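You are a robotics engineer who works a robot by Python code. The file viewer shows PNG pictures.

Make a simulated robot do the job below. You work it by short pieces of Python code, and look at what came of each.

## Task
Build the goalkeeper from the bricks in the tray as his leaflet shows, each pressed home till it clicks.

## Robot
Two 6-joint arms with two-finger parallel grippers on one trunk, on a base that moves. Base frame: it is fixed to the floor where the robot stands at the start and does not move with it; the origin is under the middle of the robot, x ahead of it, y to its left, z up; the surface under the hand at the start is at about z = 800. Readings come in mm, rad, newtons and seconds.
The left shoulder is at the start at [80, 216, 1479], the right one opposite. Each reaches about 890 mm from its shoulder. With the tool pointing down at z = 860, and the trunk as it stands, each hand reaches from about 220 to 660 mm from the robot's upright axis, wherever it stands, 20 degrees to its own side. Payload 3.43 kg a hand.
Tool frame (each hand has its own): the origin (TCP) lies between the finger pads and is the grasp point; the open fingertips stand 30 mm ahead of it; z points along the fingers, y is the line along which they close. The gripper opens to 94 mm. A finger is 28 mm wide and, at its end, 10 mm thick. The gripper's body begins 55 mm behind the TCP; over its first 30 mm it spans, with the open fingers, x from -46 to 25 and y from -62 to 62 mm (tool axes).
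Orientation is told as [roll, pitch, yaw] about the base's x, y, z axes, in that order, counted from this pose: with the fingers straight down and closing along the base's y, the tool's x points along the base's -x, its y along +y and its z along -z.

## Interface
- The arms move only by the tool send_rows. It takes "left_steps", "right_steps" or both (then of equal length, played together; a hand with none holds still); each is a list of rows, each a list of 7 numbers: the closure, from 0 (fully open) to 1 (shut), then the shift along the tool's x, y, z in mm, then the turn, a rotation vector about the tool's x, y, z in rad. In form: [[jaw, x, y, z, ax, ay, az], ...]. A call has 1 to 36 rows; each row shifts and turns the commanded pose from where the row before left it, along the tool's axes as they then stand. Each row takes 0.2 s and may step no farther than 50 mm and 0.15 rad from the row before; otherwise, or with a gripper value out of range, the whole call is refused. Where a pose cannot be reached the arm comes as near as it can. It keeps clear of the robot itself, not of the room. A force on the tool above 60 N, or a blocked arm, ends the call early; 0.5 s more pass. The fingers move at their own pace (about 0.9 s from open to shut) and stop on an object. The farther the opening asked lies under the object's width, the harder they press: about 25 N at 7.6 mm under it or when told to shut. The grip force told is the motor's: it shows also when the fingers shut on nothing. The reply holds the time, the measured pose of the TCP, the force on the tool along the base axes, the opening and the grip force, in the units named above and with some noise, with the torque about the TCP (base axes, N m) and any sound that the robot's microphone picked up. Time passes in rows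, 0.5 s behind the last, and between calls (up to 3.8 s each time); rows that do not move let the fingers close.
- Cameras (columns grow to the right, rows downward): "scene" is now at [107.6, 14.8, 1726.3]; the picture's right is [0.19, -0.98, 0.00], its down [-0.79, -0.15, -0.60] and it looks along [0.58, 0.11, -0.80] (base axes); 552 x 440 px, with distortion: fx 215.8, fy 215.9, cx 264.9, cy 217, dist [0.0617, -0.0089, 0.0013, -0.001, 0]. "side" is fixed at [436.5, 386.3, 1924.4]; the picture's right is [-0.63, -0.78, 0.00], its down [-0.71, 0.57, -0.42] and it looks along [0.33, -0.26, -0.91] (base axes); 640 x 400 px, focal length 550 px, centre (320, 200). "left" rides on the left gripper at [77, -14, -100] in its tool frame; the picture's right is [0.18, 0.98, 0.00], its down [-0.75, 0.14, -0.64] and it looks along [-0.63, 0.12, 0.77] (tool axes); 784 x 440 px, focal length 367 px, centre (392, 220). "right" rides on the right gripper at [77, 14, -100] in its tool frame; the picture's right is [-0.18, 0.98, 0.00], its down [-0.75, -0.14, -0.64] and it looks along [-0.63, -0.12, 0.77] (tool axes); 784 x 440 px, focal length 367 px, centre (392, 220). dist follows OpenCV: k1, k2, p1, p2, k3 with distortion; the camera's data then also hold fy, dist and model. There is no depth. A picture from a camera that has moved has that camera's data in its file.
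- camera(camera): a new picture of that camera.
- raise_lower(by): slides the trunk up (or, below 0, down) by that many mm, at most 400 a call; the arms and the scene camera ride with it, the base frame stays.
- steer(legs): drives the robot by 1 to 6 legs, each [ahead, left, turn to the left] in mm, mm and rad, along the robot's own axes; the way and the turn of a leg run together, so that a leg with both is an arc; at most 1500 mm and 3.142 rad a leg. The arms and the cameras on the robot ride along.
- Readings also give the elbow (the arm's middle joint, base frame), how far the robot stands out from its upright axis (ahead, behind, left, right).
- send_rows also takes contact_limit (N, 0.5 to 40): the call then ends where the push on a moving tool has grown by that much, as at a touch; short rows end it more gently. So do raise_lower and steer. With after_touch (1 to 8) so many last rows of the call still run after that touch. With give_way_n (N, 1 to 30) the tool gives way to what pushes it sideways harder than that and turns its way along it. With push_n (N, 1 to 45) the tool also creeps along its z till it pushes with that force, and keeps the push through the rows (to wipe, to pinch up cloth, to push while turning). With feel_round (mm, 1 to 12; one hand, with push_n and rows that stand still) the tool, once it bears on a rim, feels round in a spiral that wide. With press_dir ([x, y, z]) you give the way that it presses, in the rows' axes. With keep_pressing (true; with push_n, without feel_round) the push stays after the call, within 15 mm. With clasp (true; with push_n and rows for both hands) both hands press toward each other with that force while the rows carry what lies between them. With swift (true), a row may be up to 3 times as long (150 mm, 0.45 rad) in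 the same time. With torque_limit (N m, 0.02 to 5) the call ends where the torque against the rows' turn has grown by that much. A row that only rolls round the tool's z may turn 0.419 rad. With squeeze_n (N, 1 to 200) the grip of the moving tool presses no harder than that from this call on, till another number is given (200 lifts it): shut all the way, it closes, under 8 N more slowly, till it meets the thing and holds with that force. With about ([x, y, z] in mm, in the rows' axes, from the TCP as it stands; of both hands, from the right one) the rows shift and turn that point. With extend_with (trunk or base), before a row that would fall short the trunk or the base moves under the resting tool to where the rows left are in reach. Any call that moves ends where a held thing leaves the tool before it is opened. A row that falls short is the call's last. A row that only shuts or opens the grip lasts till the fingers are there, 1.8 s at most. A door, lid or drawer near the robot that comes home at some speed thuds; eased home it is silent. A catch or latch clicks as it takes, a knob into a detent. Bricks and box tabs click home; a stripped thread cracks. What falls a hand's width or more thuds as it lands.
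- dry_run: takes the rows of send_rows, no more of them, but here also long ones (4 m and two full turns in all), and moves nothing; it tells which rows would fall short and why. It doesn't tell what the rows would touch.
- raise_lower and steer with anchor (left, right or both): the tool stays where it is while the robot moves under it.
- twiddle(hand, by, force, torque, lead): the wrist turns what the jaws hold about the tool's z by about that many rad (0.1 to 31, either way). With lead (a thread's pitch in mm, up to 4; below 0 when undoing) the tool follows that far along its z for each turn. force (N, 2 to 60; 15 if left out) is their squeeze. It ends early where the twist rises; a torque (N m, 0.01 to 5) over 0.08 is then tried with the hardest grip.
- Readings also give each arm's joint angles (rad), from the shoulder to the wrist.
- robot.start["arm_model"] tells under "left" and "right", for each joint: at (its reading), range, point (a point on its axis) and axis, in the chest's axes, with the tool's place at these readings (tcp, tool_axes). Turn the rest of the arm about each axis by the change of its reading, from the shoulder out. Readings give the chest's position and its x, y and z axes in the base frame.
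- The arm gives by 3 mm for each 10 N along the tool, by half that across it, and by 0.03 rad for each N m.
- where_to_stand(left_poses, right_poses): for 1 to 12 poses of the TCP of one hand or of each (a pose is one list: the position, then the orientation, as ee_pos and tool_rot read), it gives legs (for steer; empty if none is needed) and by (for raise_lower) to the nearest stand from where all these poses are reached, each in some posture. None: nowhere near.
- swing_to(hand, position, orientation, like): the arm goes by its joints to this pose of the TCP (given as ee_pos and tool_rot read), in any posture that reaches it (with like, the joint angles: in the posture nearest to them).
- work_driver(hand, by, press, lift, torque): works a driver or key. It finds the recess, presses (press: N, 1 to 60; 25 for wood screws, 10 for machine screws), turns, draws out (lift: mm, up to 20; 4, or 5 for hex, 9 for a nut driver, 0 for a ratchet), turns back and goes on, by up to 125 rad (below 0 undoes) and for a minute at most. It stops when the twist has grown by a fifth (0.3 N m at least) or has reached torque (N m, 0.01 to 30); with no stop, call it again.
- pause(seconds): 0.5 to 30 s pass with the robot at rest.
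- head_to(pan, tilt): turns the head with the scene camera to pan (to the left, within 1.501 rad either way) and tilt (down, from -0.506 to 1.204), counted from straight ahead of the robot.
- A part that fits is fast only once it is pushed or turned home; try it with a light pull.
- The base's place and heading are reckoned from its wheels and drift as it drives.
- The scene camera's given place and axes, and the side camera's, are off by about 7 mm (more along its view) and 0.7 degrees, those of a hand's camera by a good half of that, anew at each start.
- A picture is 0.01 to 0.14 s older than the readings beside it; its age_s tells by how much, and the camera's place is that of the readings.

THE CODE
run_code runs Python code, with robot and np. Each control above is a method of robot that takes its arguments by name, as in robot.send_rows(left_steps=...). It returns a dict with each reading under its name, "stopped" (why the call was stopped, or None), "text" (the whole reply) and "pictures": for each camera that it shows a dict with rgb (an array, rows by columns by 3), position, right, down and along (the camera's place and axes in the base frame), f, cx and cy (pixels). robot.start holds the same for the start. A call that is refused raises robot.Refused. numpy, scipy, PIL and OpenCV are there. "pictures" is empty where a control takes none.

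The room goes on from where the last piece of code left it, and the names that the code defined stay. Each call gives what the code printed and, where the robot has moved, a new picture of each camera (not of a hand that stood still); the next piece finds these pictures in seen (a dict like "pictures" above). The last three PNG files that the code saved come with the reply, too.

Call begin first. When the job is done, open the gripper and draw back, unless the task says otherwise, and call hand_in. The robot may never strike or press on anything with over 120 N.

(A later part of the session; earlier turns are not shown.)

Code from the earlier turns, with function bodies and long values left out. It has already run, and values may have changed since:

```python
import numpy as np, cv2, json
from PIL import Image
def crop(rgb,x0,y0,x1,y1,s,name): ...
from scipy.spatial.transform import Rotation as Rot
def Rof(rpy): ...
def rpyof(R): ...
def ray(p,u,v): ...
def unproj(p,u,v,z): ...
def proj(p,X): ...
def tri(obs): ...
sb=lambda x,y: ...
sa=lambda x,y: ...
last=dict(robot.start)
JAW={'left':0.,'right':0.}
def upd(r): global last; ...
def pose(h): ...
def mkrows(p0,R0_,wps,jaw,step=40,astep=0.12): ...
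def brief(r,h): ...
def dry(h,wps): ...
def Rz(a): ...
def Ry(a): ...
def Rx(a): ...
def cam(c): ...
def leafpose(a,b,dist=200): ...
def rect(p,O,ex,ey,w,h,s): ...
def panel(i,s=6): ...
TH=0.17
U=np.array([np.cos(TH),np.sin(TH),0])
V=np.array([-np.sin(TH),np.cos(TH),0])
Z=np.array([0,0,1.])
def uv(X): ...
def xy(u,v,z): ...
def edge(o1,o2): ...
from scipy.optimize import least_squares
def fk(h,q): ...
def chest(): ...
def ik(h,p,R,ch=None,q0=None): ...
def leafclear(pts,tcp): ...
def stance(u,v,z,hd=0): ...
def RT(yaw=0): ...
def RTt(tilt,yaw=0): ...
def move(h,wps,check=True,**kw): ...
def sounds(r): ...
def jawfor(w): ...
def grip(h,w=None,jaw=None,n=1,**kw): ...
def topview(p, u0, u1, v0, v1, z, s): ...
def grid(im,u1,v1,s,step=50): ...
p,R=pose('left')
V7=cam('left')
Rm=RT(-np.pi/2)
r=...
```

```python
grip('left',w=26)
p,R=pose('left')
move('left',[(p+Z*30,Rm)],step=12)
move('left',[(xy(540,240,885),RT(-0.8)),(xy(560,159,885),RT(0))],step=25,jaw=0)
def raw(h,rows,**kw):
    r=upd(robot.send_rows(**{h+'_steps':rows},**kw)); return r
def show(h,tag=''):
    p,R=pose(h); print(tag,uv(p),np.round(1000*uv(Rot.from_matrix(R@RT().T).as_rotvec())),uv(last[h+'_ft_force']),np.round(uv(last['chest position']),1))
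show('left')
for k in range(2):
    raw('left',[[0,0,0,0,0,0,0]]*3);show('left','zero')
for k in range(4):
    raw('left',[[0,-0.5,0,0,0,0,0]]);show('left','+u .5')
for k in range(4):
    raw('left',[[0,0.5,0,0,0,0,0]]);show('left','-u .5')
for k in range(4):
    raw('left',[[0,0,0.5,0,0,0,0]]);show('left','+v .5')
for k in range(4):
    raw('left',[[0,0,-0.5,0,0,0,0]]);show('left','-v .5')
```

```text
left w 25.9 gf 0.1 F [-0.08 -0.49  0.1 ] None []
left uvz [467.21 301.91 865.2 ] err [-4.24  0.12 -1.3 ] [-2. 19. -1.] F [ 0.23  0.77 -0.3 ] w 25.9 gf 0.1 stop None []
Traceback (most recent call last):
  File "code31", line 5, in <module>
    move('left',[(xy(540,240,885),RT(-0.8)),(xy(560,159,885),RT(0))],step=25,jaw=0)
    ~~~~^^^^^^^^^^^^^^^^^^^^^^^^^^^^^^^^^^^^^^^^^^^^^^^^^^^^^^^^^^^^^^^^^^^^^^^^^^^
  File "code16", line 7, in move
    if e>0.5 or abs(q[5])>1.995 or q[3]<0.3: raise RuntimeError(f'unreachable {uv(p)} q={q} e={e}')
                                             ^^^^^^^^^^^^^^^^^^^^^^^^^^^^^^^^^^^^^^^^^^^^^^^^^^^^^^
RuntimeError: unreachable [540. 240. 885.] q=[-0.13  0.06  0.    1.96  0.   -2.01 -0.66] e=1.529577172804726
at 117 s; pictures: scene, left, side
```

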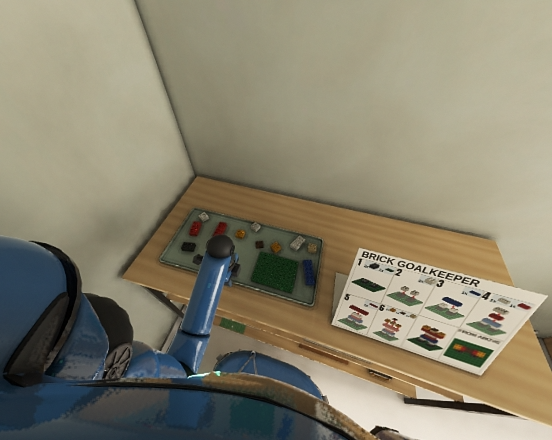

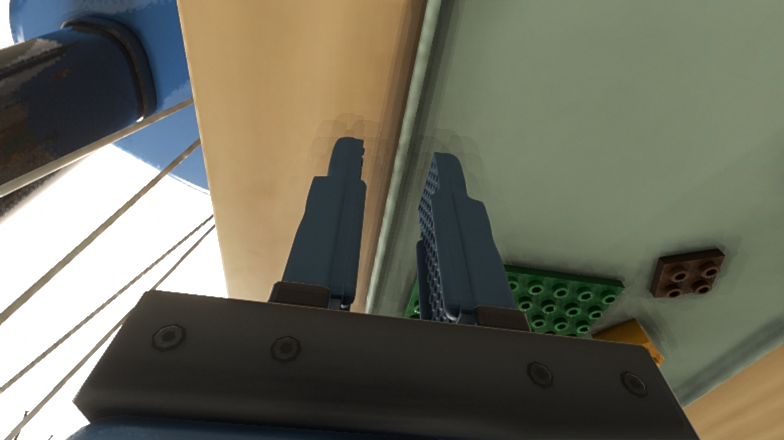

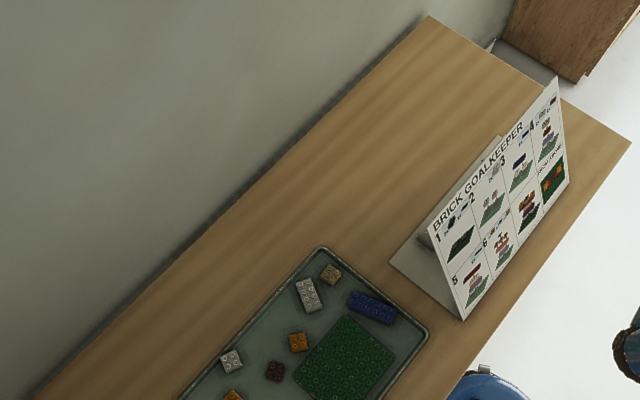

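```python
r=upd(robot.raise_lower(by=70));print(r['stopped'],uv(r['left_ee_pos']),uv(r['chest position']))
move('left',[(xy(540,240,925),RT(-0.8)),(xy(560,159,885),RT(0))],step=25,jaw=0)
def raw(h,rows,**kw):
    r=upd(robot.send_rows(**{h+'_steps':rows},**kw)); return r
def show(h,tag=''):
    p,R=pose(h); print(tag,uv(p),np.round(1000*uv(Rot.from_matrix(R@RT().T).as_rotvec())),uv(last[h+'_ft_force']),np.round(uv(last['chest position']),1))
show('left')
for k in range(2):
    raw('left',[[0,0,0,0,0,0,0]]*3);show('left','zero')
for k in range(4):
    raw('left',[[0,-0.5,0,0,0,0,0]]);show('left','+u .5')
for k in range(4):
    raw('left',[[0,0.5,0,0,0,0,0]]);show('left','-u .5')
for k in range(4):
    raw('left',[[0,0,0.5,0,0,0,0]]);show('left','+v .5')
for k in range(4):
    raw('left',[[0,0,-0.5,0,0,0,0]]);show('left','-v .5')
```

```text
None [466.31 302.57 934.2 ] [ 100.65   75.05 1414.9 ]
left uvz [560.7  157.92 885.3 ] err [ 0.7  -1.08  0.3 ] [ 2.  1. -7.] F [0.28 0.46 0.3 ] w 93.6 gf 0.1 stop None []
 [560.7  157.92 885.3 ] [ 2.  1. -7.] [0.28 0.46 0.3 ] [ 100.6   75.1 1415. ]
zero [560.55 158.25 885.1 ] [ 2.  1. -9.] [0.26 0.36 0.6 ] [ 100.6   75.1 1415. ]
zero [560.55 158.25 885.1 ] [ 2.  1. -9.] [0.6  1.12 0.1 ] [ 100.7   75.  1415. ]
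+u .5 [560.54 158.15 885.1 ] [ 2.  1. -9.] [ 1.25 -0.42  0.2 ] [ 100.7   74.9 1415. ]
+u .5 [561.28 158.32 884.4 ] [ 2.  1. -9.] [ 0.43 -0.48 -0.2 ] [ 100.7   75.  1415. ]
+u .5 [561.28 158.32 884.4 ] [ 2.  1. -9.] [ 0.7  -0.63  0.6 ] [ 100.7   75.  1415. ]
+u .5 [561.65 157.55 884.9 ] [ 2.  1. -9.] [0.86 0.26 0.5 ] [ 100.7   75.  1415. ]
-u .5 [561.73 157.43 884.9 ] [ 2.  1. -9.] [0.04 0.81 0.  ] [ 100.7   75.  1415. ]
-u .5 [560.8  158.51 885.9 ] [ 2.  1. -9.] [ 0.61 -0.   -0.1 ] [ 100.8   75.  1415. ]
-u .5 [560.72 158.62 885.9 ] [ 2.  1. -9.] [ 0.31  0.05 -0.3 ] [ 100.7   75.  1415. ]
-u .5 [560.32 158.08 885.8 ] [ 2.  1. -9.] [ 0.41  0.64 -0.6 ] [ 100.7   75.  1415. ]
+v .5 [559.82 159.28 885.6 ] [ 2.  1. -9.] [-0.23 -0.16  0.1 ] [ 100.7   75.  1415. ]
+v .5 [559.9  159.17 885.3 ] [ 2.  1. -9.] [-0.56 -0.31  0.8 ] [ 100.7   74.9 1415. ]
+v .5 [560.38 160.2  884.1 ] [ 2.  1. -9.] [ 0.38 -0.17 -0.6 ] [ 100.7   74.9 1415. ]
+v .5 [560.3  160.32 884.1 ] [ 2.  1. -9.] [ 0.97 -0.27  0.5 ] [ 100.7   75.  1415. ]
-v .5 [560.28 160.22 884.  ] [ 2.  1. -9.] [ 0.17  0.38 -0.1 ] [ 100.7   75.  1415. ]
-v .5 [560.9 159.1 886. ] [ 2.  1. -9.] [ 0.23  0.16 -0.1 ] [ 100.7   75.  1415. ]
-v .5 [560.9 159.1 885.9] [ 2.  1. -9.] [ 0.56 -0.3  -0.2 ] [ 100.7   74.9 1415. ]
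-v .5 [560.88 157.18 886.  ] [ 2.  1. -9.] [ 0.95 -0.97  1.4 ] [ 100.7   75.  1415. ]
at 130 s; pictures: scene, right, left, side
```

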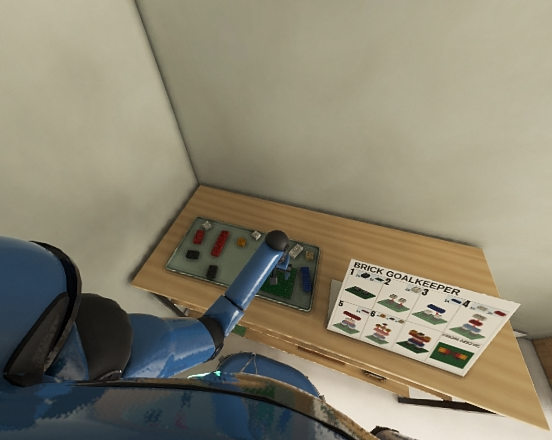

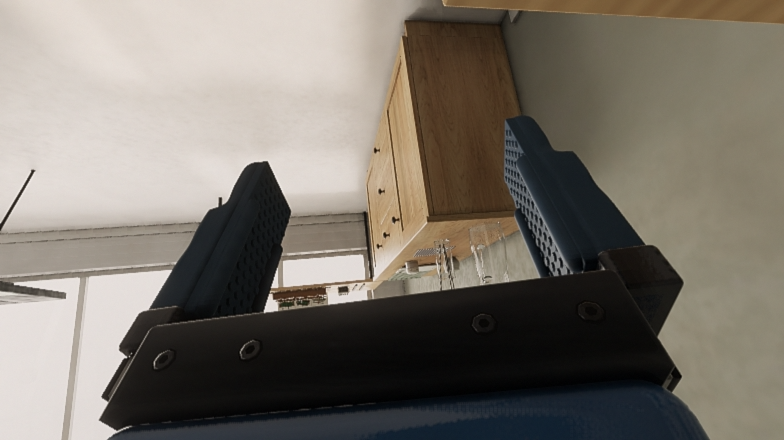

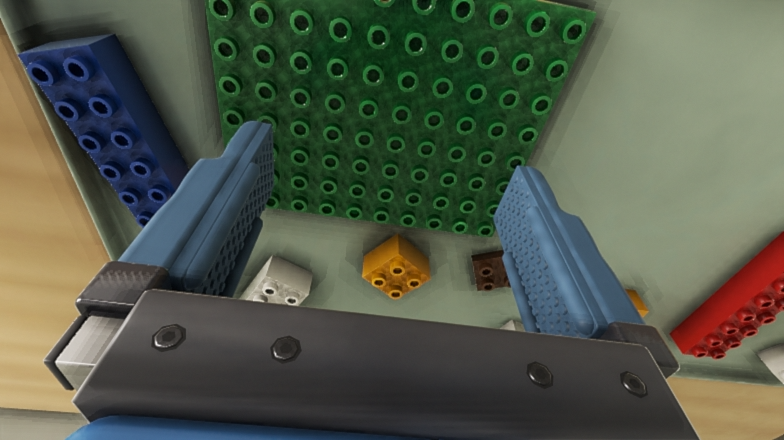

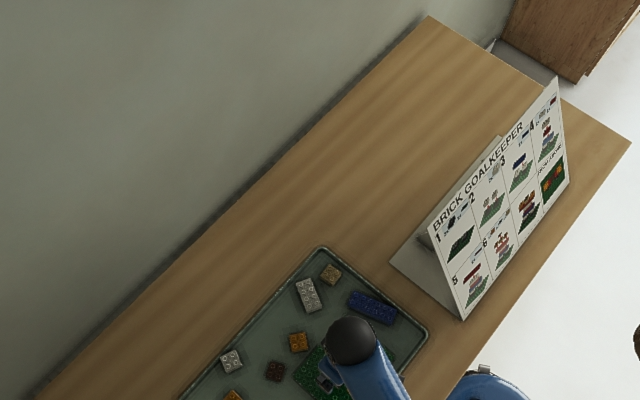

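```python
def snap(h):
    r=upd(robot.camera(camera=h)); p=dict(r['pictures'][h]); p['tcp'],p['R']=pose(h); p['hand']=h; p['w']=last[h+'_gripper_width']; return p
def settle(h,n=1): return raw(h,[[JAW[h],0,0,0,0,0,0]]*n)
CAL=[]
for (u_,v_,z_,yaw) in [(540,159,880,0),(560,159,925,0),(555,165,880,-0.8),(560,180,880,-np.pi/2),(570,170,920,-np.pi/2),(570,170,880,-2.3),(550,150,880,0.8),(560,140,880,np.pi/2),(560,150,855,np.pi/2),(550,159,855,0)]:
    move('left',[(xy(u_,v_,z_),RT(yaw))],step=25,astep=0.14); settle('left')
    CAL.append(snap('left'))
Image.fromarray(np.hstack([grid(topview(CAL[i],480,640,65,255,814.5,4),640,255,4,20) for i in (0,3)])).save('a.png')
crop(CAL[-1]['rgb'],280,0,520,160,6,'b.png')
```

```text
left uvz [537.52 160.58 881.5 ] err [-2.48  1.58  1.5 ] [-5. -1.  7.] F [-0.02 -0.1  -0.6 ] w 93.6 gf 0.0 stop None []
left uvz [558.14 159.57 923.9 ] err [-1.86  0.57 -1.1 ] [-3. -0.  6.] F [-0.17 -0.38  0.6 ] w 93.6 gf 0.0 stop None []
left uvz [554.89 163.68 880.8 ] err [-0.11 -1.32  0.8 ] [-2.  1. -1.] F [ 0.17  0.99 -0.2 ] w 93.6 gf 0.0 stop None []
left uvz [560.56 180.77 881.8 ] err [0.56 0.77 1.8 ] [ 2. -3.  1.] F [ 0.08 -0.72 -0.1 ] w 93.6 gf 0.1 stop None []
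left uvz [570.62 170.21 917.9 ] err [ 0.62  0.21 -2.1 ] [2. 3. 4.] F [ 0.36 -0.26 -0.5 ] w 93.6 gf 0.0 stop None []
left uvz [569.16 169.96 881.6 ] err [-0.84 -0.04  1.6 ] [-2.  3. -6.] F [ 0.33  0.75 -0.3 ] w 93.6 gf 0.1 stop None []
left uvz [550.78 150.39 878.4 ] err [ 0.78  0.39 -1.6 ] [ 4. -3. -0.] F [-0.11  0.53  0.  ] w 93.6 gf 0.1 stop None []
left uvz [561.94 139.74 881.8 ] err [ 1.94 -0.26  1.8 ] [-0.  4.  0.] F [ 0.15  0.28 -0.5 ] w 93.6 gf 0.0 stop None []
left uvz [557.7 149.3 855.3] err [-2.3 -0.7  0.3] [-10.  -5.   1.] F [ 0.3   0.56 -0.8 ] w 93.6 gf 0.0 stop None []
left uvz [550.42 159.48 853.5 ] err [ 0.42  0.48 -1.5 ] [-0. -2. -6.] F [ 0.16 -0.84  0.5 ] w 93.6 gf 0.0 stop None []
at 150 s; pictures: scene, left, side, a.png, b.png
```

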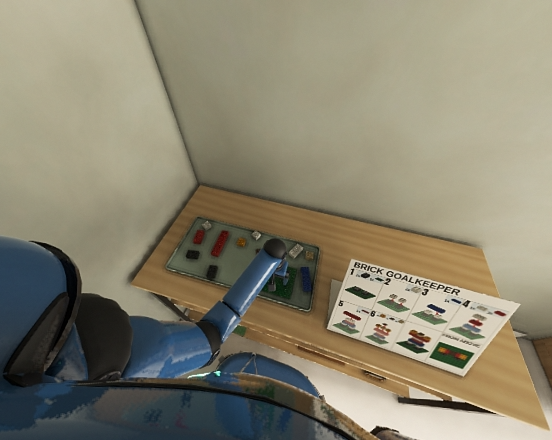

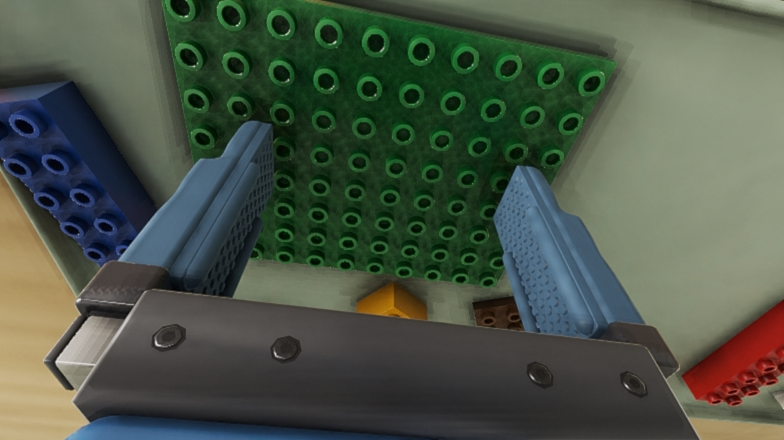

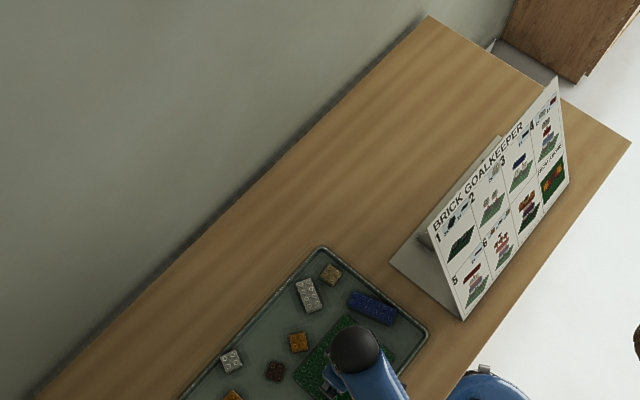

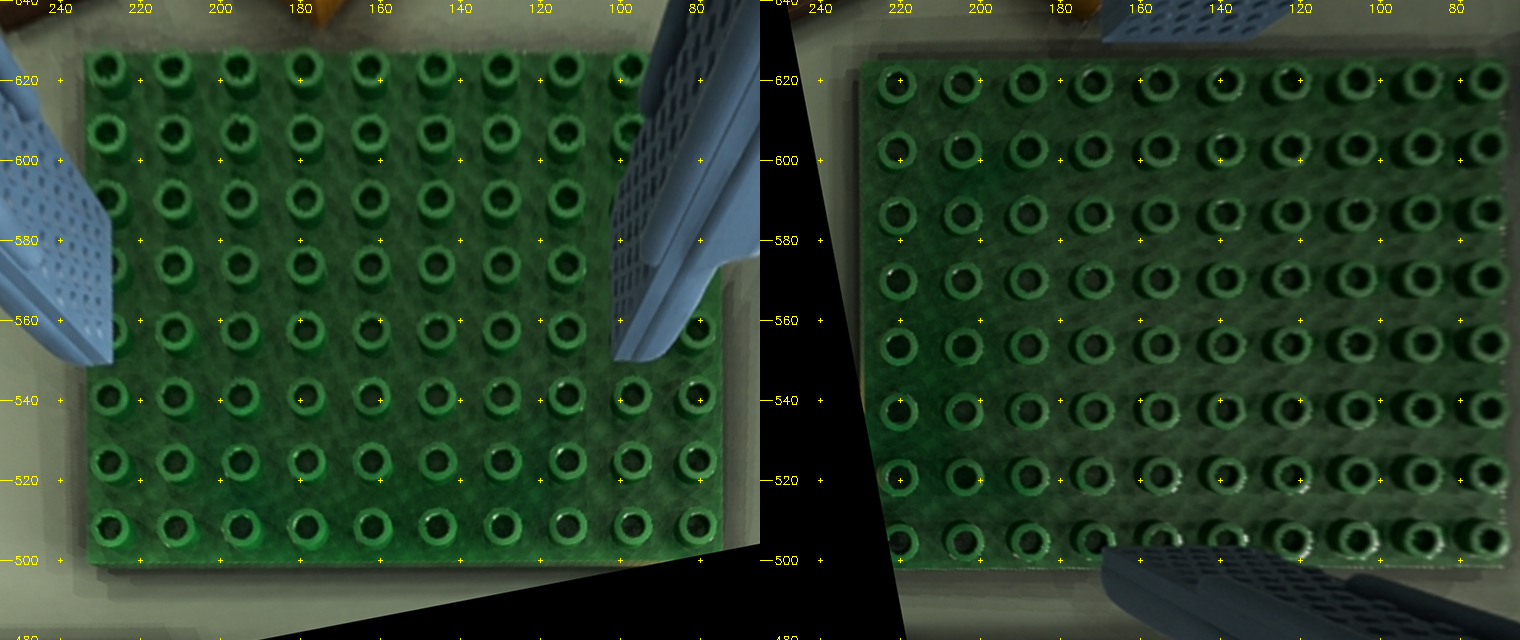

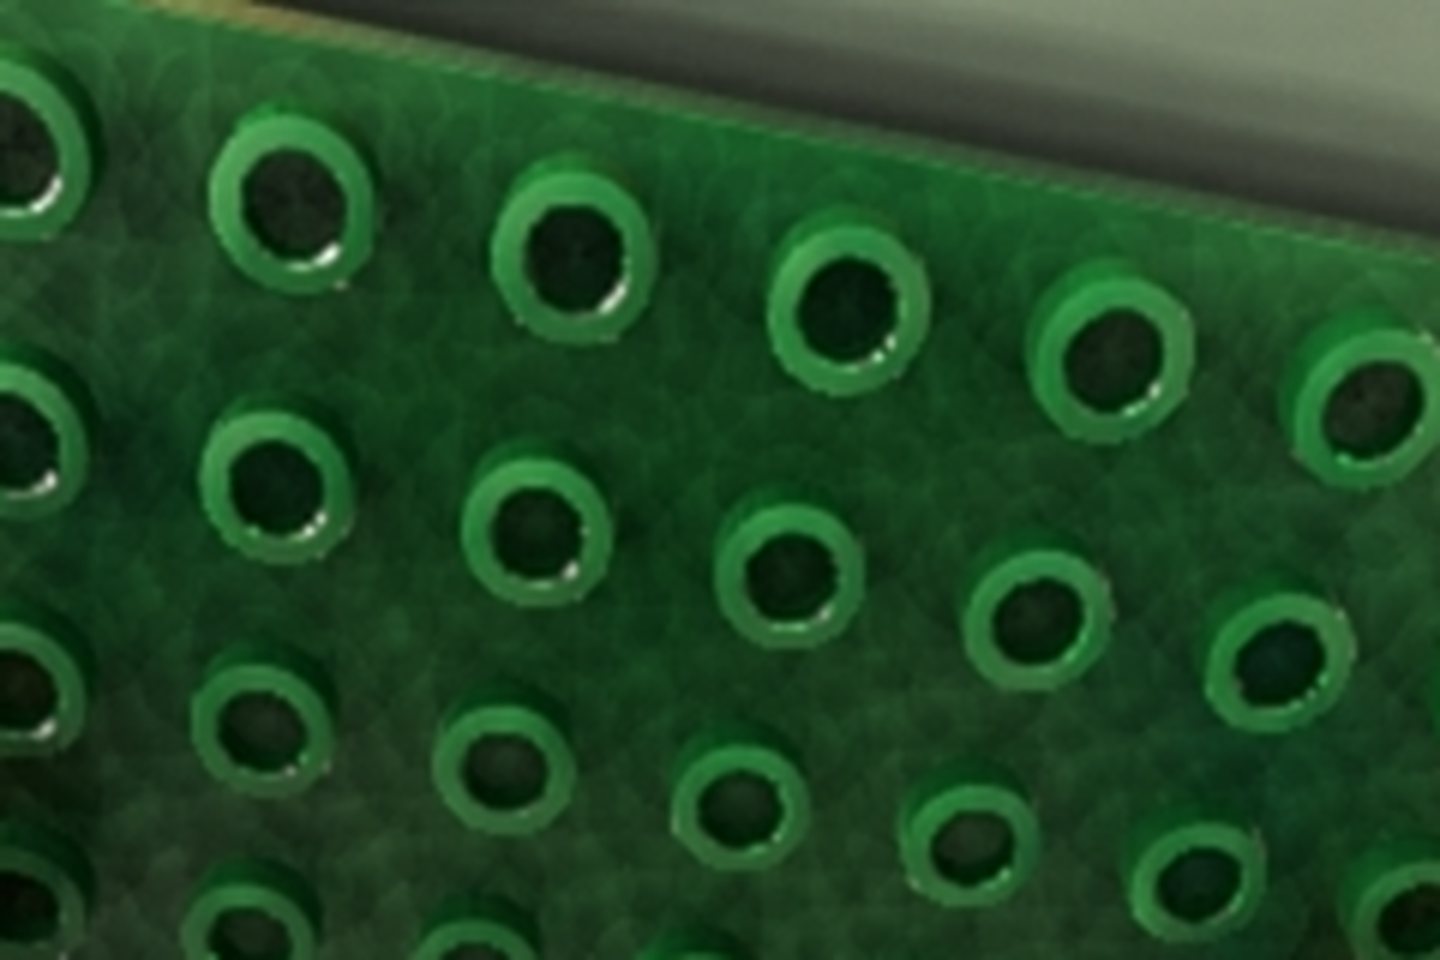

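```python
SC=6
def ringT(ri=2.8,ro=4.6,half=5.2):
    n=int(half*SC);y,x=np.mgrid[-n:n+1,-n:n+1]/SC;r=np.hypot(x,y)
    T=np.where(r<ri,-1.0,np.where(r<ro,1.0,-0.3));T=cv2.GaussianBlur(T.astype(np.float32),(0,0),1.5)
    M=(r<=half).astype(np.float32);return T,M
TT,TM=ringT()
def findring(p,X,ex,ey,search=4.0,chan=None):
    half=(TT.shape[0]//2)/SC+search; n=int(round(half*SC)); half=n/SC
    a,b=np.meshgrid((np.arange(2*n+1)-n)/SC,(np.arange(2*n+1)-n)/SC)
    q=proj(p,(X+a[...,None]*ex+b[...,None]*ey).reshape(-1,3)).reshape(*a.shape,2).astype(np.float32)
    c=proj(p,X)[0]
    if not(8<c[0]<776 and 8<c[1]<432): return None
    g=p['rgb'].astype(np.float32); g=g.max(2) if chan is None else g[...,chan]
    im=cv2.remap(g,q[...,0],q[...,1],cv2.INTER_CUBIC,borderMode=cv2.BORDER_REPLICATE)
    im=np.minimum(im,np.percentile(im,95))
    res=np.nan_to_num(cv2.matchTemplate(im,TT,cv2.TM_CCOEFF_NORMED,mask=TM))
    j,i=np.unravel_index(res.argmax(),res.shape)
    if not(0<i<res.shape[1]-1 and 0<j<res.shape[0]-1): return None
    di=0.5*(res[j,i-1]-res[j,i+1])/(res[j,i-1]-2*res[j,i]+res[j,i+1]);dj=0.5*(res[j-1,i]-res[j+1,i])/(res[j-1,i]-2*res[j,i]+res[j+1,i])
    m=(res.shape[0]-1)/2
    Y=X+ex*(i+di-m)/SC+ey*(j+dj-m)/SC
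    return proj(p,Y)[0],float(res[j,i]),Y
# nominal camera frame in tool
def camaxes(p): return np.array([p['right'],p['down'],p['along']]).T
EXT={'left':(np.mean([p['R'].T@(p['position']-p['tcp']) for p in CAL],0),Rot.from_matrix([p['R'].T@camaxes(p) for p in CAL]).mean().as_matrix())}
print(EXT, np.std([p['R'].T@(p['position']-p['tcp']) for p in CAL],0))
NOM=dict(EXT)
def fixcam(p,ext=None):
    t,Rc=ext if ext is not None else EXT[p['hand']]
    q=dict(p);q['position']=p['tcp']+p['R']@t;A=p['R']@Rc;q['right'],q['down'],q['along']=A.T;return q
IJ=np.array([(i,j) for i in range(10) for j in range(8)])
def platepts(u,v,z,yaw,pitch=16.):
    Rp=Rz(TH+yaw);return xy(u,v,z)+((3.5-IJ[:,1])*pitch)[:,None]*Rp[:,0]+((4.5-IJ[:,0])*pitch)[:,None]*Rp[:,1]
def detect(p,pts,search,thr=0.75):
    o=[]
    for k,X in enumerate(pts):
        f=findring(p,X,U,V,search)
        if f and f[1]>thr:o.append((k,*f[0]))
    return np.array(o)
pl=[562,151,818,0,16]
DET=[detect(p,platepts(*pl),5.5) for p in CAL];print([len(d) for d in DET])
def ext_of(x,h='left'): return NOM[h][0]+x[:3],Rot.from_rotvec(x[3:6]).as_matrix()@NOM[h][1]
def res(x):
    e=ext_of(x);P_=platepts(*x[6:11]);o=[]
    for p,d in zip(CAL,DET): o.append((proj(fixcam(p,e),P_[d[:,0].astype(int)])-d[:,1:]).ravel())
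    return np.concatenate(o)
x0=np.r_[np.zeros(6),pl]
for it in range(2):
    s=least_squares(res,x0,loss='soft_l1',x_scale=[1,1,1,.01,.01,.01,1,1,1,.01,.1]);x0=s.x
    print(np.round(s.x,4).tolist(),np.std(s.fun))
    DET=[detect(fixcam(p,ext_of(x0)),platepts(*x0[6:11]),2.5) for p in CAL];print([len(d) for d in DET])
# per-picture PnP
for p,d in zip(CAL,DET):
    q=fixcam(p,ext_of(x0))
    def r2(y):
        P_=platepts(*x0[6:11]);c=P_.mean(0);P_=(P_-c)@Rot.from_rotvec(y[3:]).as_matrix().T+c+y[:3]
        return (proj(q,P_[d[:,0].astype(int)])-d[:,1:]).ravel()
    s2=least_squares(r2,np.zeros(6),loss='soft_l1',x_scale=[1,1,1,.01,.01,.01]);print(uv(s2.x[:3]),uv(s2.x[3:])*1000,np.std(s2.fun).round(2))
```

```text
{'left': (array([ 77.2 , -14.04, -99.95]), array([[ 0.18, -0.75, -0.63],
       [ 0.98,  0.14,  0.12],
       [ 0.  , -0.64,  0.77]]))} [0.56 0.84 0.68]
[70, 66, 68, 77, 69, 69, 28, 68, 10, 64]
[-1.2797, 2.0646, 38.4368, 0.0043, 0.0072, 0.021, 560.3867, 153.5319, 785.6838, -0.0158, 15.3591] 1.0810968682458526
[69, 68, 68, 77, 69, 69, 67, 72, 64, 64]
[-1.1893, -0.3176, -14.5729, 0.0038, 0.0084, -0.001, 560.3197, 153.3004, 837.3576, 0.0063, 15.4488] 1.2070265334998629
[69, 68, 68, 77, 70, 69, 67, 72, 64, 64]
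[0.51 0.15 0.21] [2.72 4.21 1.88] 0.08
[-0.79 -0.19  0.69] [ 0.33  6.59 -6.86] 0.07
[-0.33 -0.4  -0.17] [5.71 2.48 1.96] 0.06
[0.16 0.17 1.04] [ 6.16 -0.31  1.49] 0.07
[0.55 0.48 0.97] [5.38 0.71 1.46] 0.06
[0.06 0.92 1.16] [ 3.16 -4.05 -0.29] 0.07
[-0.28  0.43 -0.5 ] [-0.73  1.12 -0.47] 0.1
[1.98 0.2  1.03] [-3.45 -2.32 -0.37] 0.09
[-0.29 -0.52  0.12] [-7.3  -0.26  1.06] 0.09
[ 0.21 -0.01 -0.57] [1.06 2.91 0.47] 0.09
at 150 s; pictures: none, as the robot has not moved
```

```python
def fixcam2(p,x):
    A=camaxes(p);A=Rot.from_matrix(A).as_matrix()
    q=dict(p);q['position']=p['position']+A@x[:3];A=A@Rot.from_rotvec(x[3:6]).as_matrix();q['right'],q['down'],q['along']=A.T;return q
def res2(x):
    P_=platepts(*x[6:11]);o=[]
    for p,d in zip(CAL,DET): o.append((proj(fixcam2(p,x),P_[d[:,0].astype(int)])-d[:,1:]).ravel())
    return np.r_[np.concatenate(o),x[:3]*0.05]
s=least_squares(res2,np.r_[np.zeros(6),560,153,818,0,16],x_scale=[1,1,1,.01,.01,.01,1,1,1,.01,.1])
print(np.round(s.x,4).tolist(),np.std(s.fun))
for p in CAL: print(p['R'].T@(p['position']-p['tcp']), 1000*Rot.from_matrix(p['R'].T@camaxes(p)@NOM['left'][1].T).as_rotvec(),p['age_s'])
```

```text
[1.4456, 0.2905, -2.5195, 0.0033, -0.0121, 0.0033, 560.5983, 152.8979, 822.3861, -0.0043, 15.77] 0.9450825270635548
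[ 78.53 -14.47 -99.89] [ 0.76 -1.68  1.34] 0.131
[  76.86  -14.23 -100.3 ] [-0.56 -2.68  0.44] 0.12
[  77.31  -14.26 -100.65] [-0.07 -1.03 -0.87] 0.112
[ 76.73 -14.09 -99.65] [0.99 0.74 0.7 ] 0.138
[  77.51  -14.41 -100.86] [-1.07 -0.32  0.27] 0.126
[ 76.98 -12.34 -99.13] [-0.81  0.14 -1.73] 0.135
[  77.26  -14.16 -100.77] [1.63 2.65 0.35] 0.125
[ 77.43 -12.68 -98.75] [-1.61  2.44  0.27] 0.135
[ 76.34 -15.38 -99.37] [ 1.56 -0.93  0.42] 0.141
[  77.05  -14.41 -100.08] [-0.83  0.67 -1.19] 0.122
at 150 s; pictures: none, as the robot has not moved
```

```python
grip('left',w=14)
move('left',[(xy(560,153,855),RT())],step=10)
r=move('left',[(xy(560,153,836),RT())],step=1.5,contact_limit=2.5)
zs=pose('left')[0][2]-30; pt=snap('left')
move('left',[(xy(560,153,885),RT())],step=15,jaw=0)
print('stud top',zs)
def res3(x): return res(np.r_[x[:8],zs,x[8],16.])
s=least_squares(res3,np.r_[np.zeros(6),560,153,0],x_scale=[1,1,1,.01,.01,.01,1,1,.01]);print(np.round(s.x,4).tolist(),np.std(s.fun))
EXT['left']=ext_of(s.x);print(EXT['left'][0])
q=fixcam(CAL[-1]);im=cv2.resize(q['rgb'],None,fx=2,fy=2,interpolation=cv2.INTER_CUBIC)
for sx in(-14,14):
    for sy in(-46.8,46.8):
        c=proj(q,q['tcp']+q['R']@np.array([sx,sy,30]))[0]*2+0.5;cv2.drawMarker(im,tuple(int(round(a)) for a in c),(255,0,0),cv2.MARKER_CROSS,12,1)
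Image.fromarray(im[150:600,400:1200]).resize((1600,900)).save('a.png')
```

```text
left w 13.8 gf 0.1 F [ 0.18 -0.13  0.2 ] None []
left uvz [560.13 152.84 854.6 ] err [ 0.13 -0.16 -0.4 ] [ 2. -0. -5.] F [0.41 0.03 0.1 ] w 13.8 gf 0.0 stop None []
left uvz [560.26 151.8  843.9 ] err [ 0.26 -1.2   7.9 ] [5. 1. 3.] F [-0.66  0.32  0.2 ] w 13.7 gf 0.2 stop stopped in row 9 (left hand): the force on the tool changed by as much as was asked; the c []
left uvz [560.86 153.53 887.6 ] err [0.86 0.53 2.6 ] [-6. -0.  4.] F [1.22 0.6  0.6 ] w 93.6 gf 0.1 stop None []
stud top 813.9
[2.5417, -3.1732, 4.4238, -0.0001, 0.0016, -0.0218, 560.5864, 153.214, 0.0264] 1.2425230554218034
[ 79.74 -17.22 -95.52]
at 156 s; pictures: scene, left, side, a.png
```

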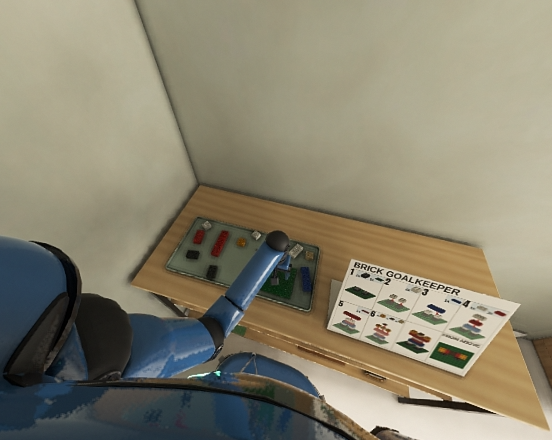

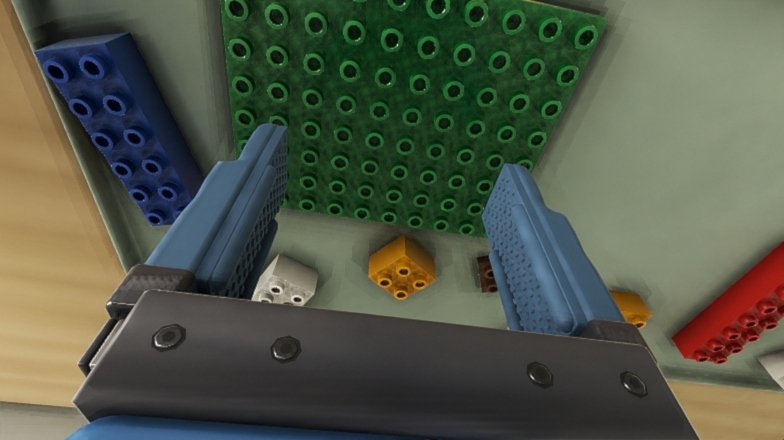

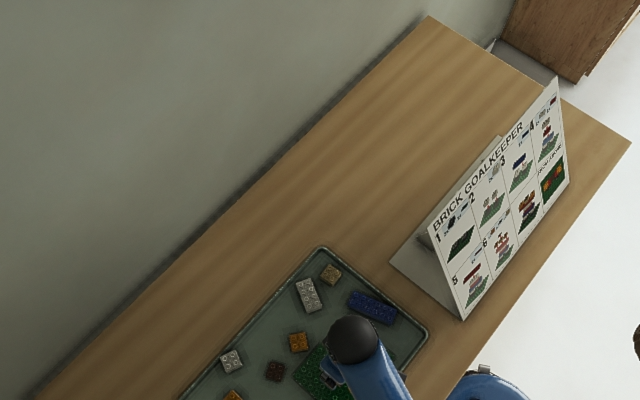

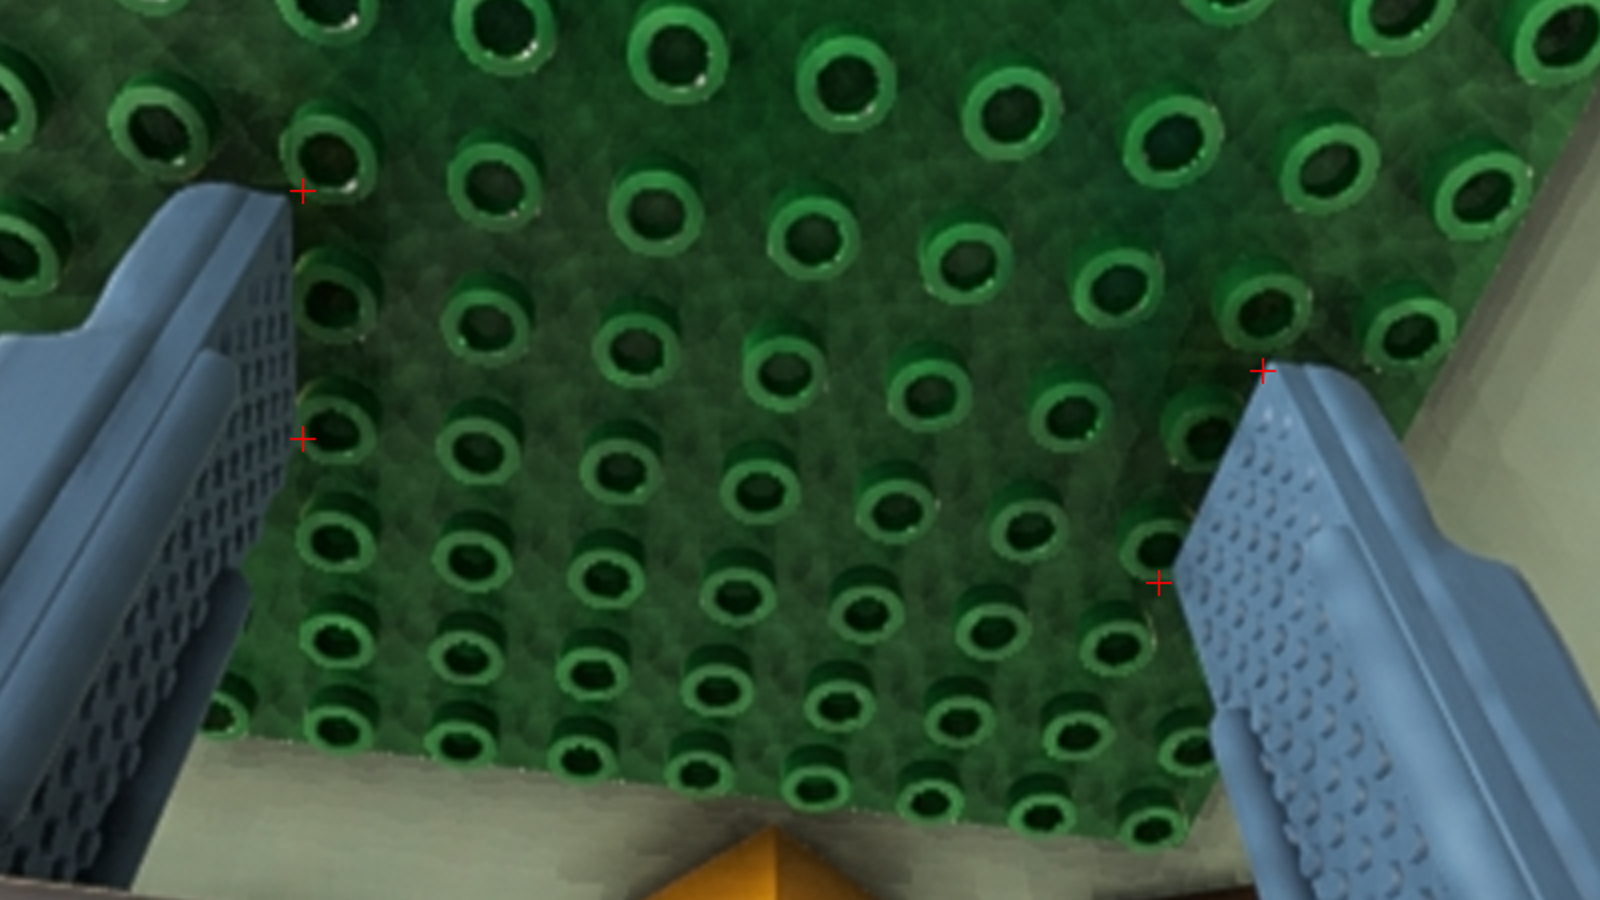

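```python
FT=np.array([[272.6,124.6],[516.6,165.1],[493.6,217.1]])
def res4(x):
    e=ext_of(x);q=dict(f=366.9,cx=392,cy=220,position=e[0],right=e[1][:,0],down=e[1][:,1],along=e[1][:,2])
    hx,hy=x[9],x[10]
    ft=proj(q,np.array([[hx,-hy,30],[hx,hy,30],[-hx,hy,30]]))-FT
    return np.r_[res3(x[:9])/8,ft.ravel()*1.5,(hx-14)/1.,(hy-46.8)/0.5]
s=least_squares(res4,np.r_[np.zeros(6),560,153,0,14,46.8],x_scale=[1,1,1,.01,.01,.01,1,1,.01,1,1]);print(np.round(s.x,4).tolist(),np.std(res3(s.x[:9])),s.fun[-8:])
EXT['left']=ext_of(s.x);print(EXT['left'][0])
PL=np.array([s.x[6],s.x[7],zs,s.x[8]])
SV=[]
for (u_,v_,z_) in [(540,480,915),(640,480,915),(660,270,915),(650,90,915),(560,70,915)]:
    move('left',[(xy(u_,v_,z_),RT())],step=30); settle('left');SV.append(snap('left'))
Image.fromarray(np.hstack([grid(topview(fixcam(SV[0]),460,780,380,620,827,3),780,620,3,20),grid(topview(fixcam(SV[1]),460,780,380,620,827,3),780,620,3,20)])).save('a.png')
Image.fromarray(np.hstack([grid(topview(fixcam(SV[2]),600,780,140,400,827,3),780,400,3,20),grid(topview(fixcam(SV[3]),600,780,-20,220,827,3),780,220,3,20)])).save('b.png')
Image.fromarray(grid(topview(fixcam(SV[4]),480,700,-30,160,827,4),700,160,4,20)).save('c.png')
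```

```text
[2.1358, -1.7024, 4.1486, -0.0036, 0.0055, 0.0012, 560.5109, 153.2399, 0.0028, 13.5261, 47.4533] 1.2898714625425158 [-0.2   0.37  0.34  0.15 -1.4   0.05 -0.47  1.31]
[ 79.34 -15.75 -95.8 ]
left uvz [540.11 481.87 913.8 ] err [ 0.11  1.87 -1.2 ] [-3.  1. -4.] F [0.68 0.39 0.  ] w 93.7 gf 0.0 stop None []
left uvz [639.67 479.08 915.3 ] err [-0.33 -0.92  0.3 ] [ 1. -3.  4.] F [-0.05  0.31  0.3 ] w 93.7 gf 0.1 stop None []
left uvz [659.72 270.18 914.  ] err [-0.28  0.18 -1.  ] [ 4.  6. -3.] F [ 0.12  0.69 -0.9 ] w 93.7 gf 0.1 stop None []
left uvz [649.38  89.93 915.6 ] err [-0.62 -0.07  0.6 ] [-0. -6. -3.] F [-0.19  0.64  0.6 ] w 93.7 gf 0.0 stop None []
left uvz [559.84  68.98 916.1 ] err [-0.16 -1.02  1.1 ] [ 4. -0. -1.] F [ 0.15 -0.33 -0.3 ] w 93.7 gf 0.0 stop None []
at 167 s; pictures: scene, left, side, a.png, b.png, c.png
```

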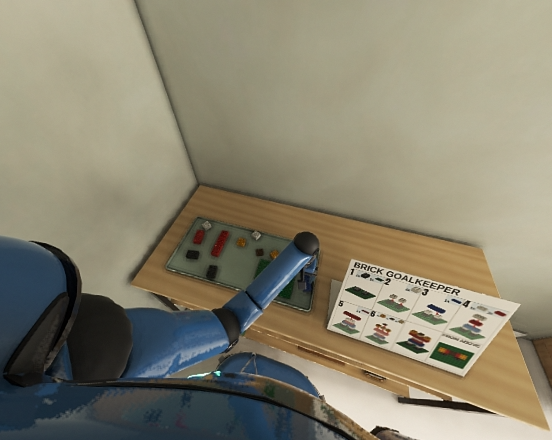

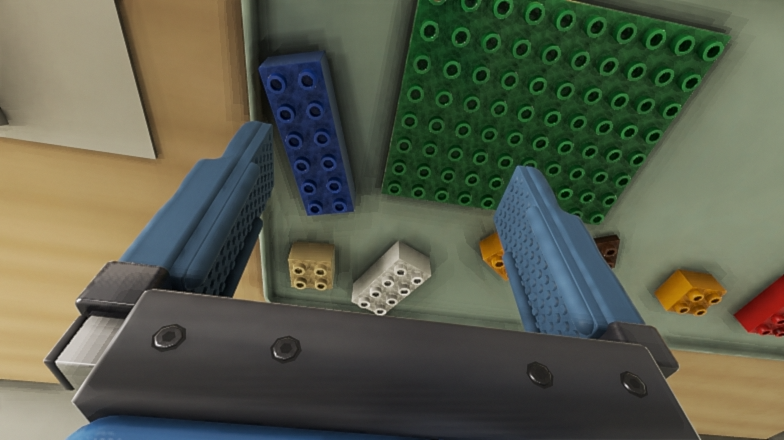

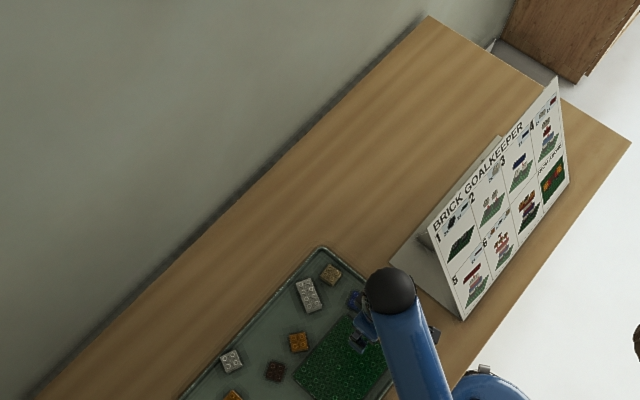

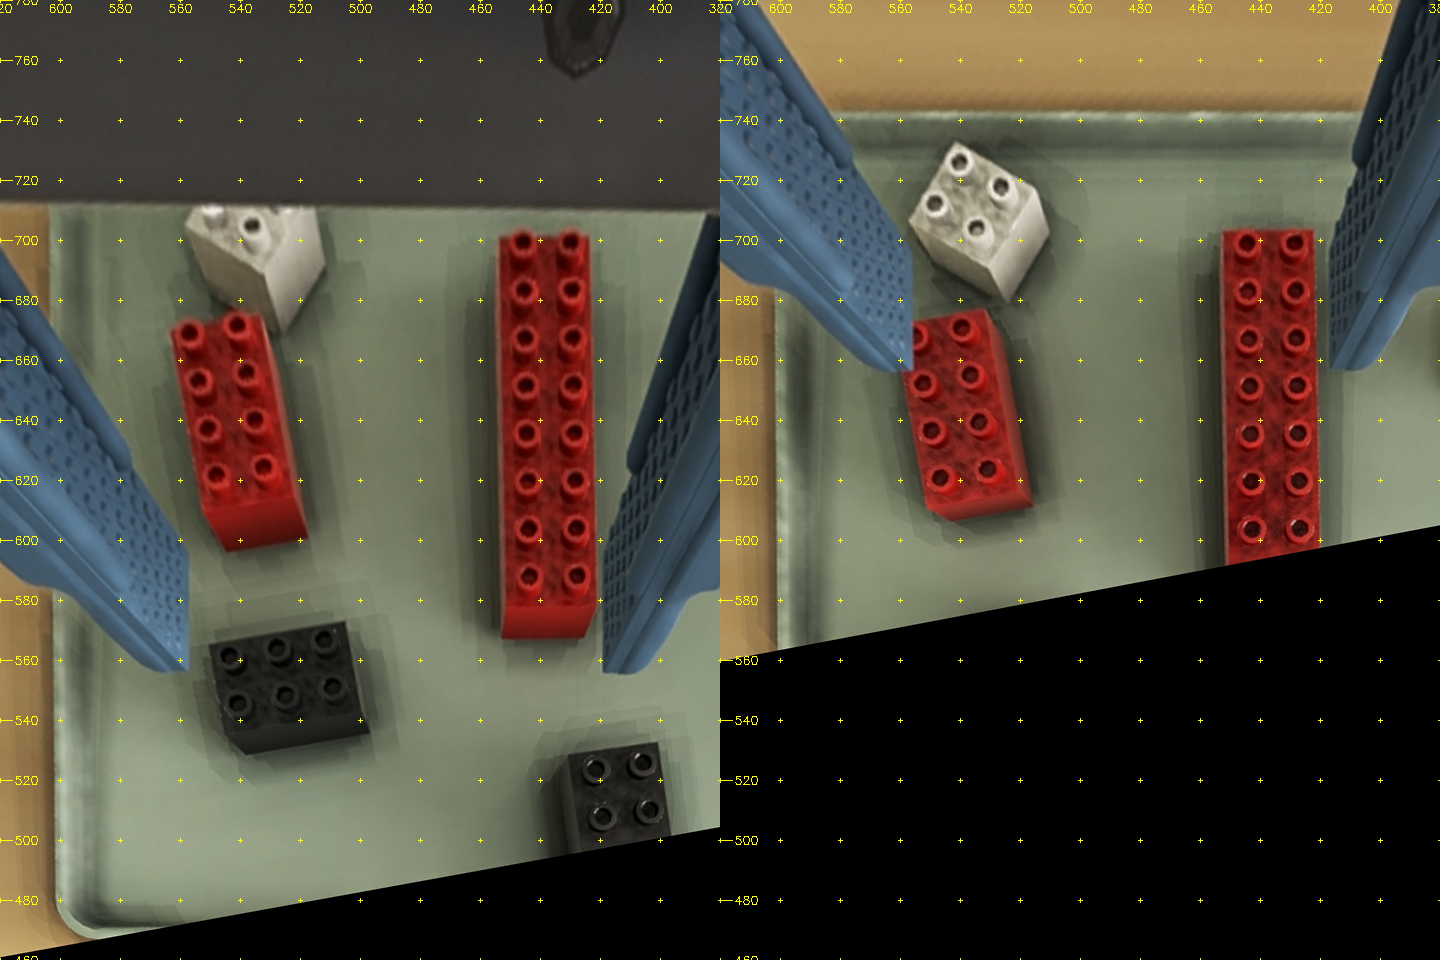

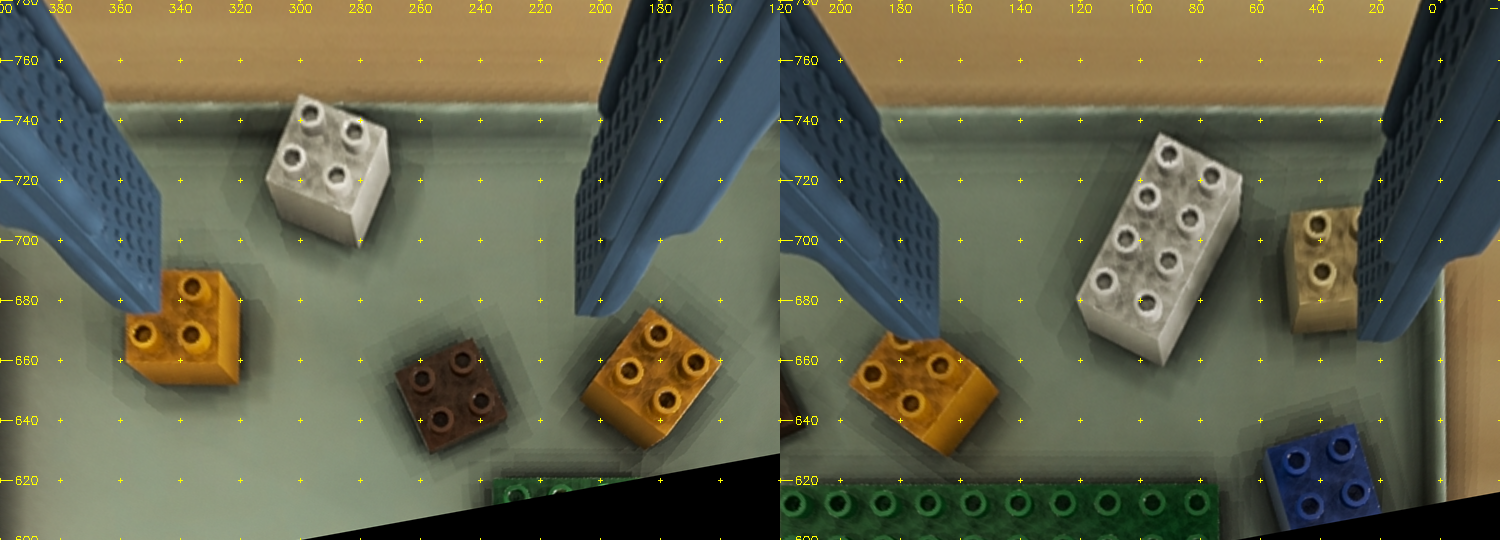

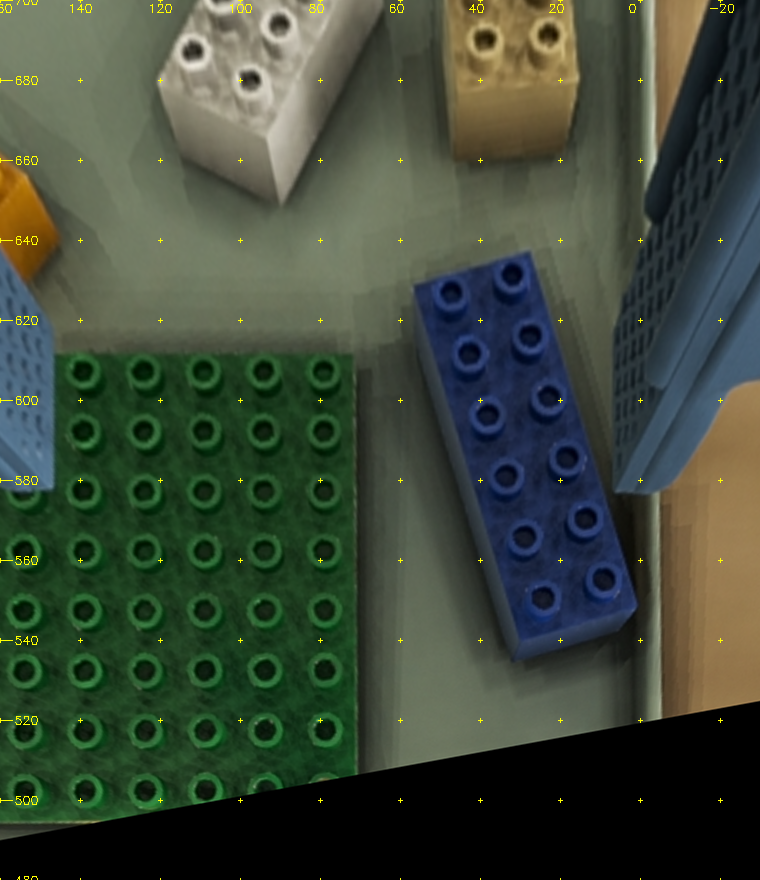

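```python
ZF=803.5; ZB=ZF+19.2+4.5
BR_=dict(k1=[556,526,-1.383,3],k2=[508.8,411.5,0.135,3],r24=[646,543,0.187,4],r28=[644,436,0.02,8],w2=[715,538,-0.54,2],w1=[732,292,-0.39,2],
 o2=[676.5,344,0,2],br=[651,250,0.42,2],o1=[657,179,-0.66,2],w24=[704,94,-0.47,4],tan=[698,32,0.09,2],blue=[590.5,28,0.294,6])
def studs(n): return np.array([((i-(n-1)/2)*16,(j-.5)*16,0) for i in range(n) for j in range(2)])
PLS=np.array([((3.5-j)*16,(4.5-i)*16,0) for i,j in IJ])
def fitgrid(q,L,t,R,dof,search=(5,2),thr=0.7,prior=None,inl=0.6):
    """L local stud-top points; pose t,R in base; dof: mask of [x,y,z,rx,ry,rz] (local axes)"""
    dof=np.array(dof,bool)
    def app(y):
        f=np.zeros(6);f[dof]=y;return t+R@f[:3],R@Rot.from_rotvec(f[3:]).as_matrix()
    y=np.zeros(dof.sum())
    for sr in search:
        t1,R1=app(y);obs=[]
        for k,X in enumerate(L@R1.T+t1):
            f=findring(q,X,R1[:,0],R1[:,1],sr)
            if f and f[1]>thr: obs.append((k,*f[0],f[1]))
        obs=np.array(obs)
        if len(obs)<2: return None
        def rs(y):
            t2,R2=app(y);r=(proj(q,L[obs[:,0].astype(int)]@R2.T+t2)-obs[:,1:3]).ravel()
            return r if prior is None else np.r_[r,y*np.array(prior)[dof]]
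        y=least_squares(rs,y,loss='cauchy',f_scale=0.5,x_scale=np.array([1,1,1,.01,.01,.01])[dof]).x
    e=np.linalg.norm(rs(y)[:2*len(obs)].reshape(-1,2),axis=1);good=e<inl
    if good.sum()>=2:
        obs=obs[good];y=least_squares(rs,y,x_scale=np.array([1,1,1,.01,.01,.01])[dof]).x
        e=np.linalg.norm(rs(y)[:2*len(obs)].reshape(-1,2),axis=1)
    t1,R1=app(y);return dict(t=t1,R=R1,n=len(obs),rms=float(np.sqrt((e**2).mean())),obs=obs)
def yawof(R): return float(np.arctan2(R[:,0]@V,R[:,0]@U))
def findbrick(p,name,z=None):
    u_,v_,a,n=BR_[name]; z=(ZB if name!='br' else ZF+6.4+4.5) if z is None else z
    f=fitgrid(fixcam(p),studs(n),xy(u_,v_,z),Rz(TH+a),[1,1,1,0,0,1],prior=[0,0,0.1,0,0,0],inl=1.0)
    print(name,uv(f['t']),round(yawof(f['R']),3),'n',f['n'],'rms',round(f['rms'],2));return f
def fitplate(p,search=(5,1.5)):
    f=fitgrid(fixcam(p),PLS,xy(*PL[:3]),Rz(TH+PL[3]),[1]*6,search=search,thr=0.75,inl=0.4);return f
def overlay(p,items,name,box=(250,60,550,300),s=4):
    q=fixcam(p);x0,y0,x1,y1=box
    im=cv2.resize(p['rgb'][y0:y1,x0:x1],None,fx=s,fy=s,interpolation=cv2.INTER_CUBIC)
    th=np.linspace(0,2*np.pi,24)
    for L,t,R,col in items:
        for X in L:
            c=(proj(q,(X+np.c_[2.8*np.cos(th),2.8*np.sin(th),0*th])@R.T+t)-[x0,y0]+0.5)*s-0.5
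            cv2.polylines(im,[np.round(c*8).astype(np.int32)],True,col,1,cv2.LINE_AA,3)
    Image.fromarray(im).save(name)
for nm,i in dict(k1=0,k2=0,r24=1,r28=1,w2=1,w1=2,o2=2,br=2,o1=2,w24=3,tan=4,blue=4).items():
    f=findbrick(SV[i],nm); BR_[nm][:3]=[*uv(f['t'])[:2],yawof(f['R'])]
u_,v_,a,n=BR_['k2']
move('left',[(xy(540,250,915),RT()),(xy(u_,v_,875),RT(a))],step=30,jaw=jawfor(50));settle('left')
p=snap('left');f=findbrick(p,'k2');overlay(p,[(studs(3),f['t'],f['R'],(255,0,0))],'a.png',(250,20,550,260))
```

```text
k1 [556.17 526.42 827.49] -1.397 n 6 rms 0.22
k2 [509.38 410.74 826.01] 0.138 n 4 rms 0.11
r24 [645.87 543.02 827.24] 0.18 n 8 rms 0.13
r28 [644.1  435.19 825.87] 0.018 n 14 rms 0.1
w2 [714.52 537.15 827.81] -0.533 n 4 rms 0.05
w1 [732.44 292.42 826.61] -0.385 n 4 rms 0.07
o2 [676.29 343.86 827.93] -0.018 n 3 rms 0.08
br [655.2  249.15 814.07] 0.426 n 4 rms 0.06
o1 [658.61 178.42 825.38] -0.657 n 4 rms 0.09
w24 [704.98  94.23 825.77] -0.47 n 8 rms 0.09
tan [699.86  31.46 826.01] 0.089 n 4 rms 0.09
blue [591.46  28.03 826.41] 0.292 n 12 rms 0.07
left uvz [507.84 412.12 873.9 ] err [-1.53  1.39 -1.1 ] [-2.  3.  1.] F [0.53 0.11 0.  ] w 49.5 gf 0.0 stop None []
k2 [508.4  410.94 826.89] 0.145 n 5 rms 0.27
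at 170 s; pictures: scene, left, side, a.png
```

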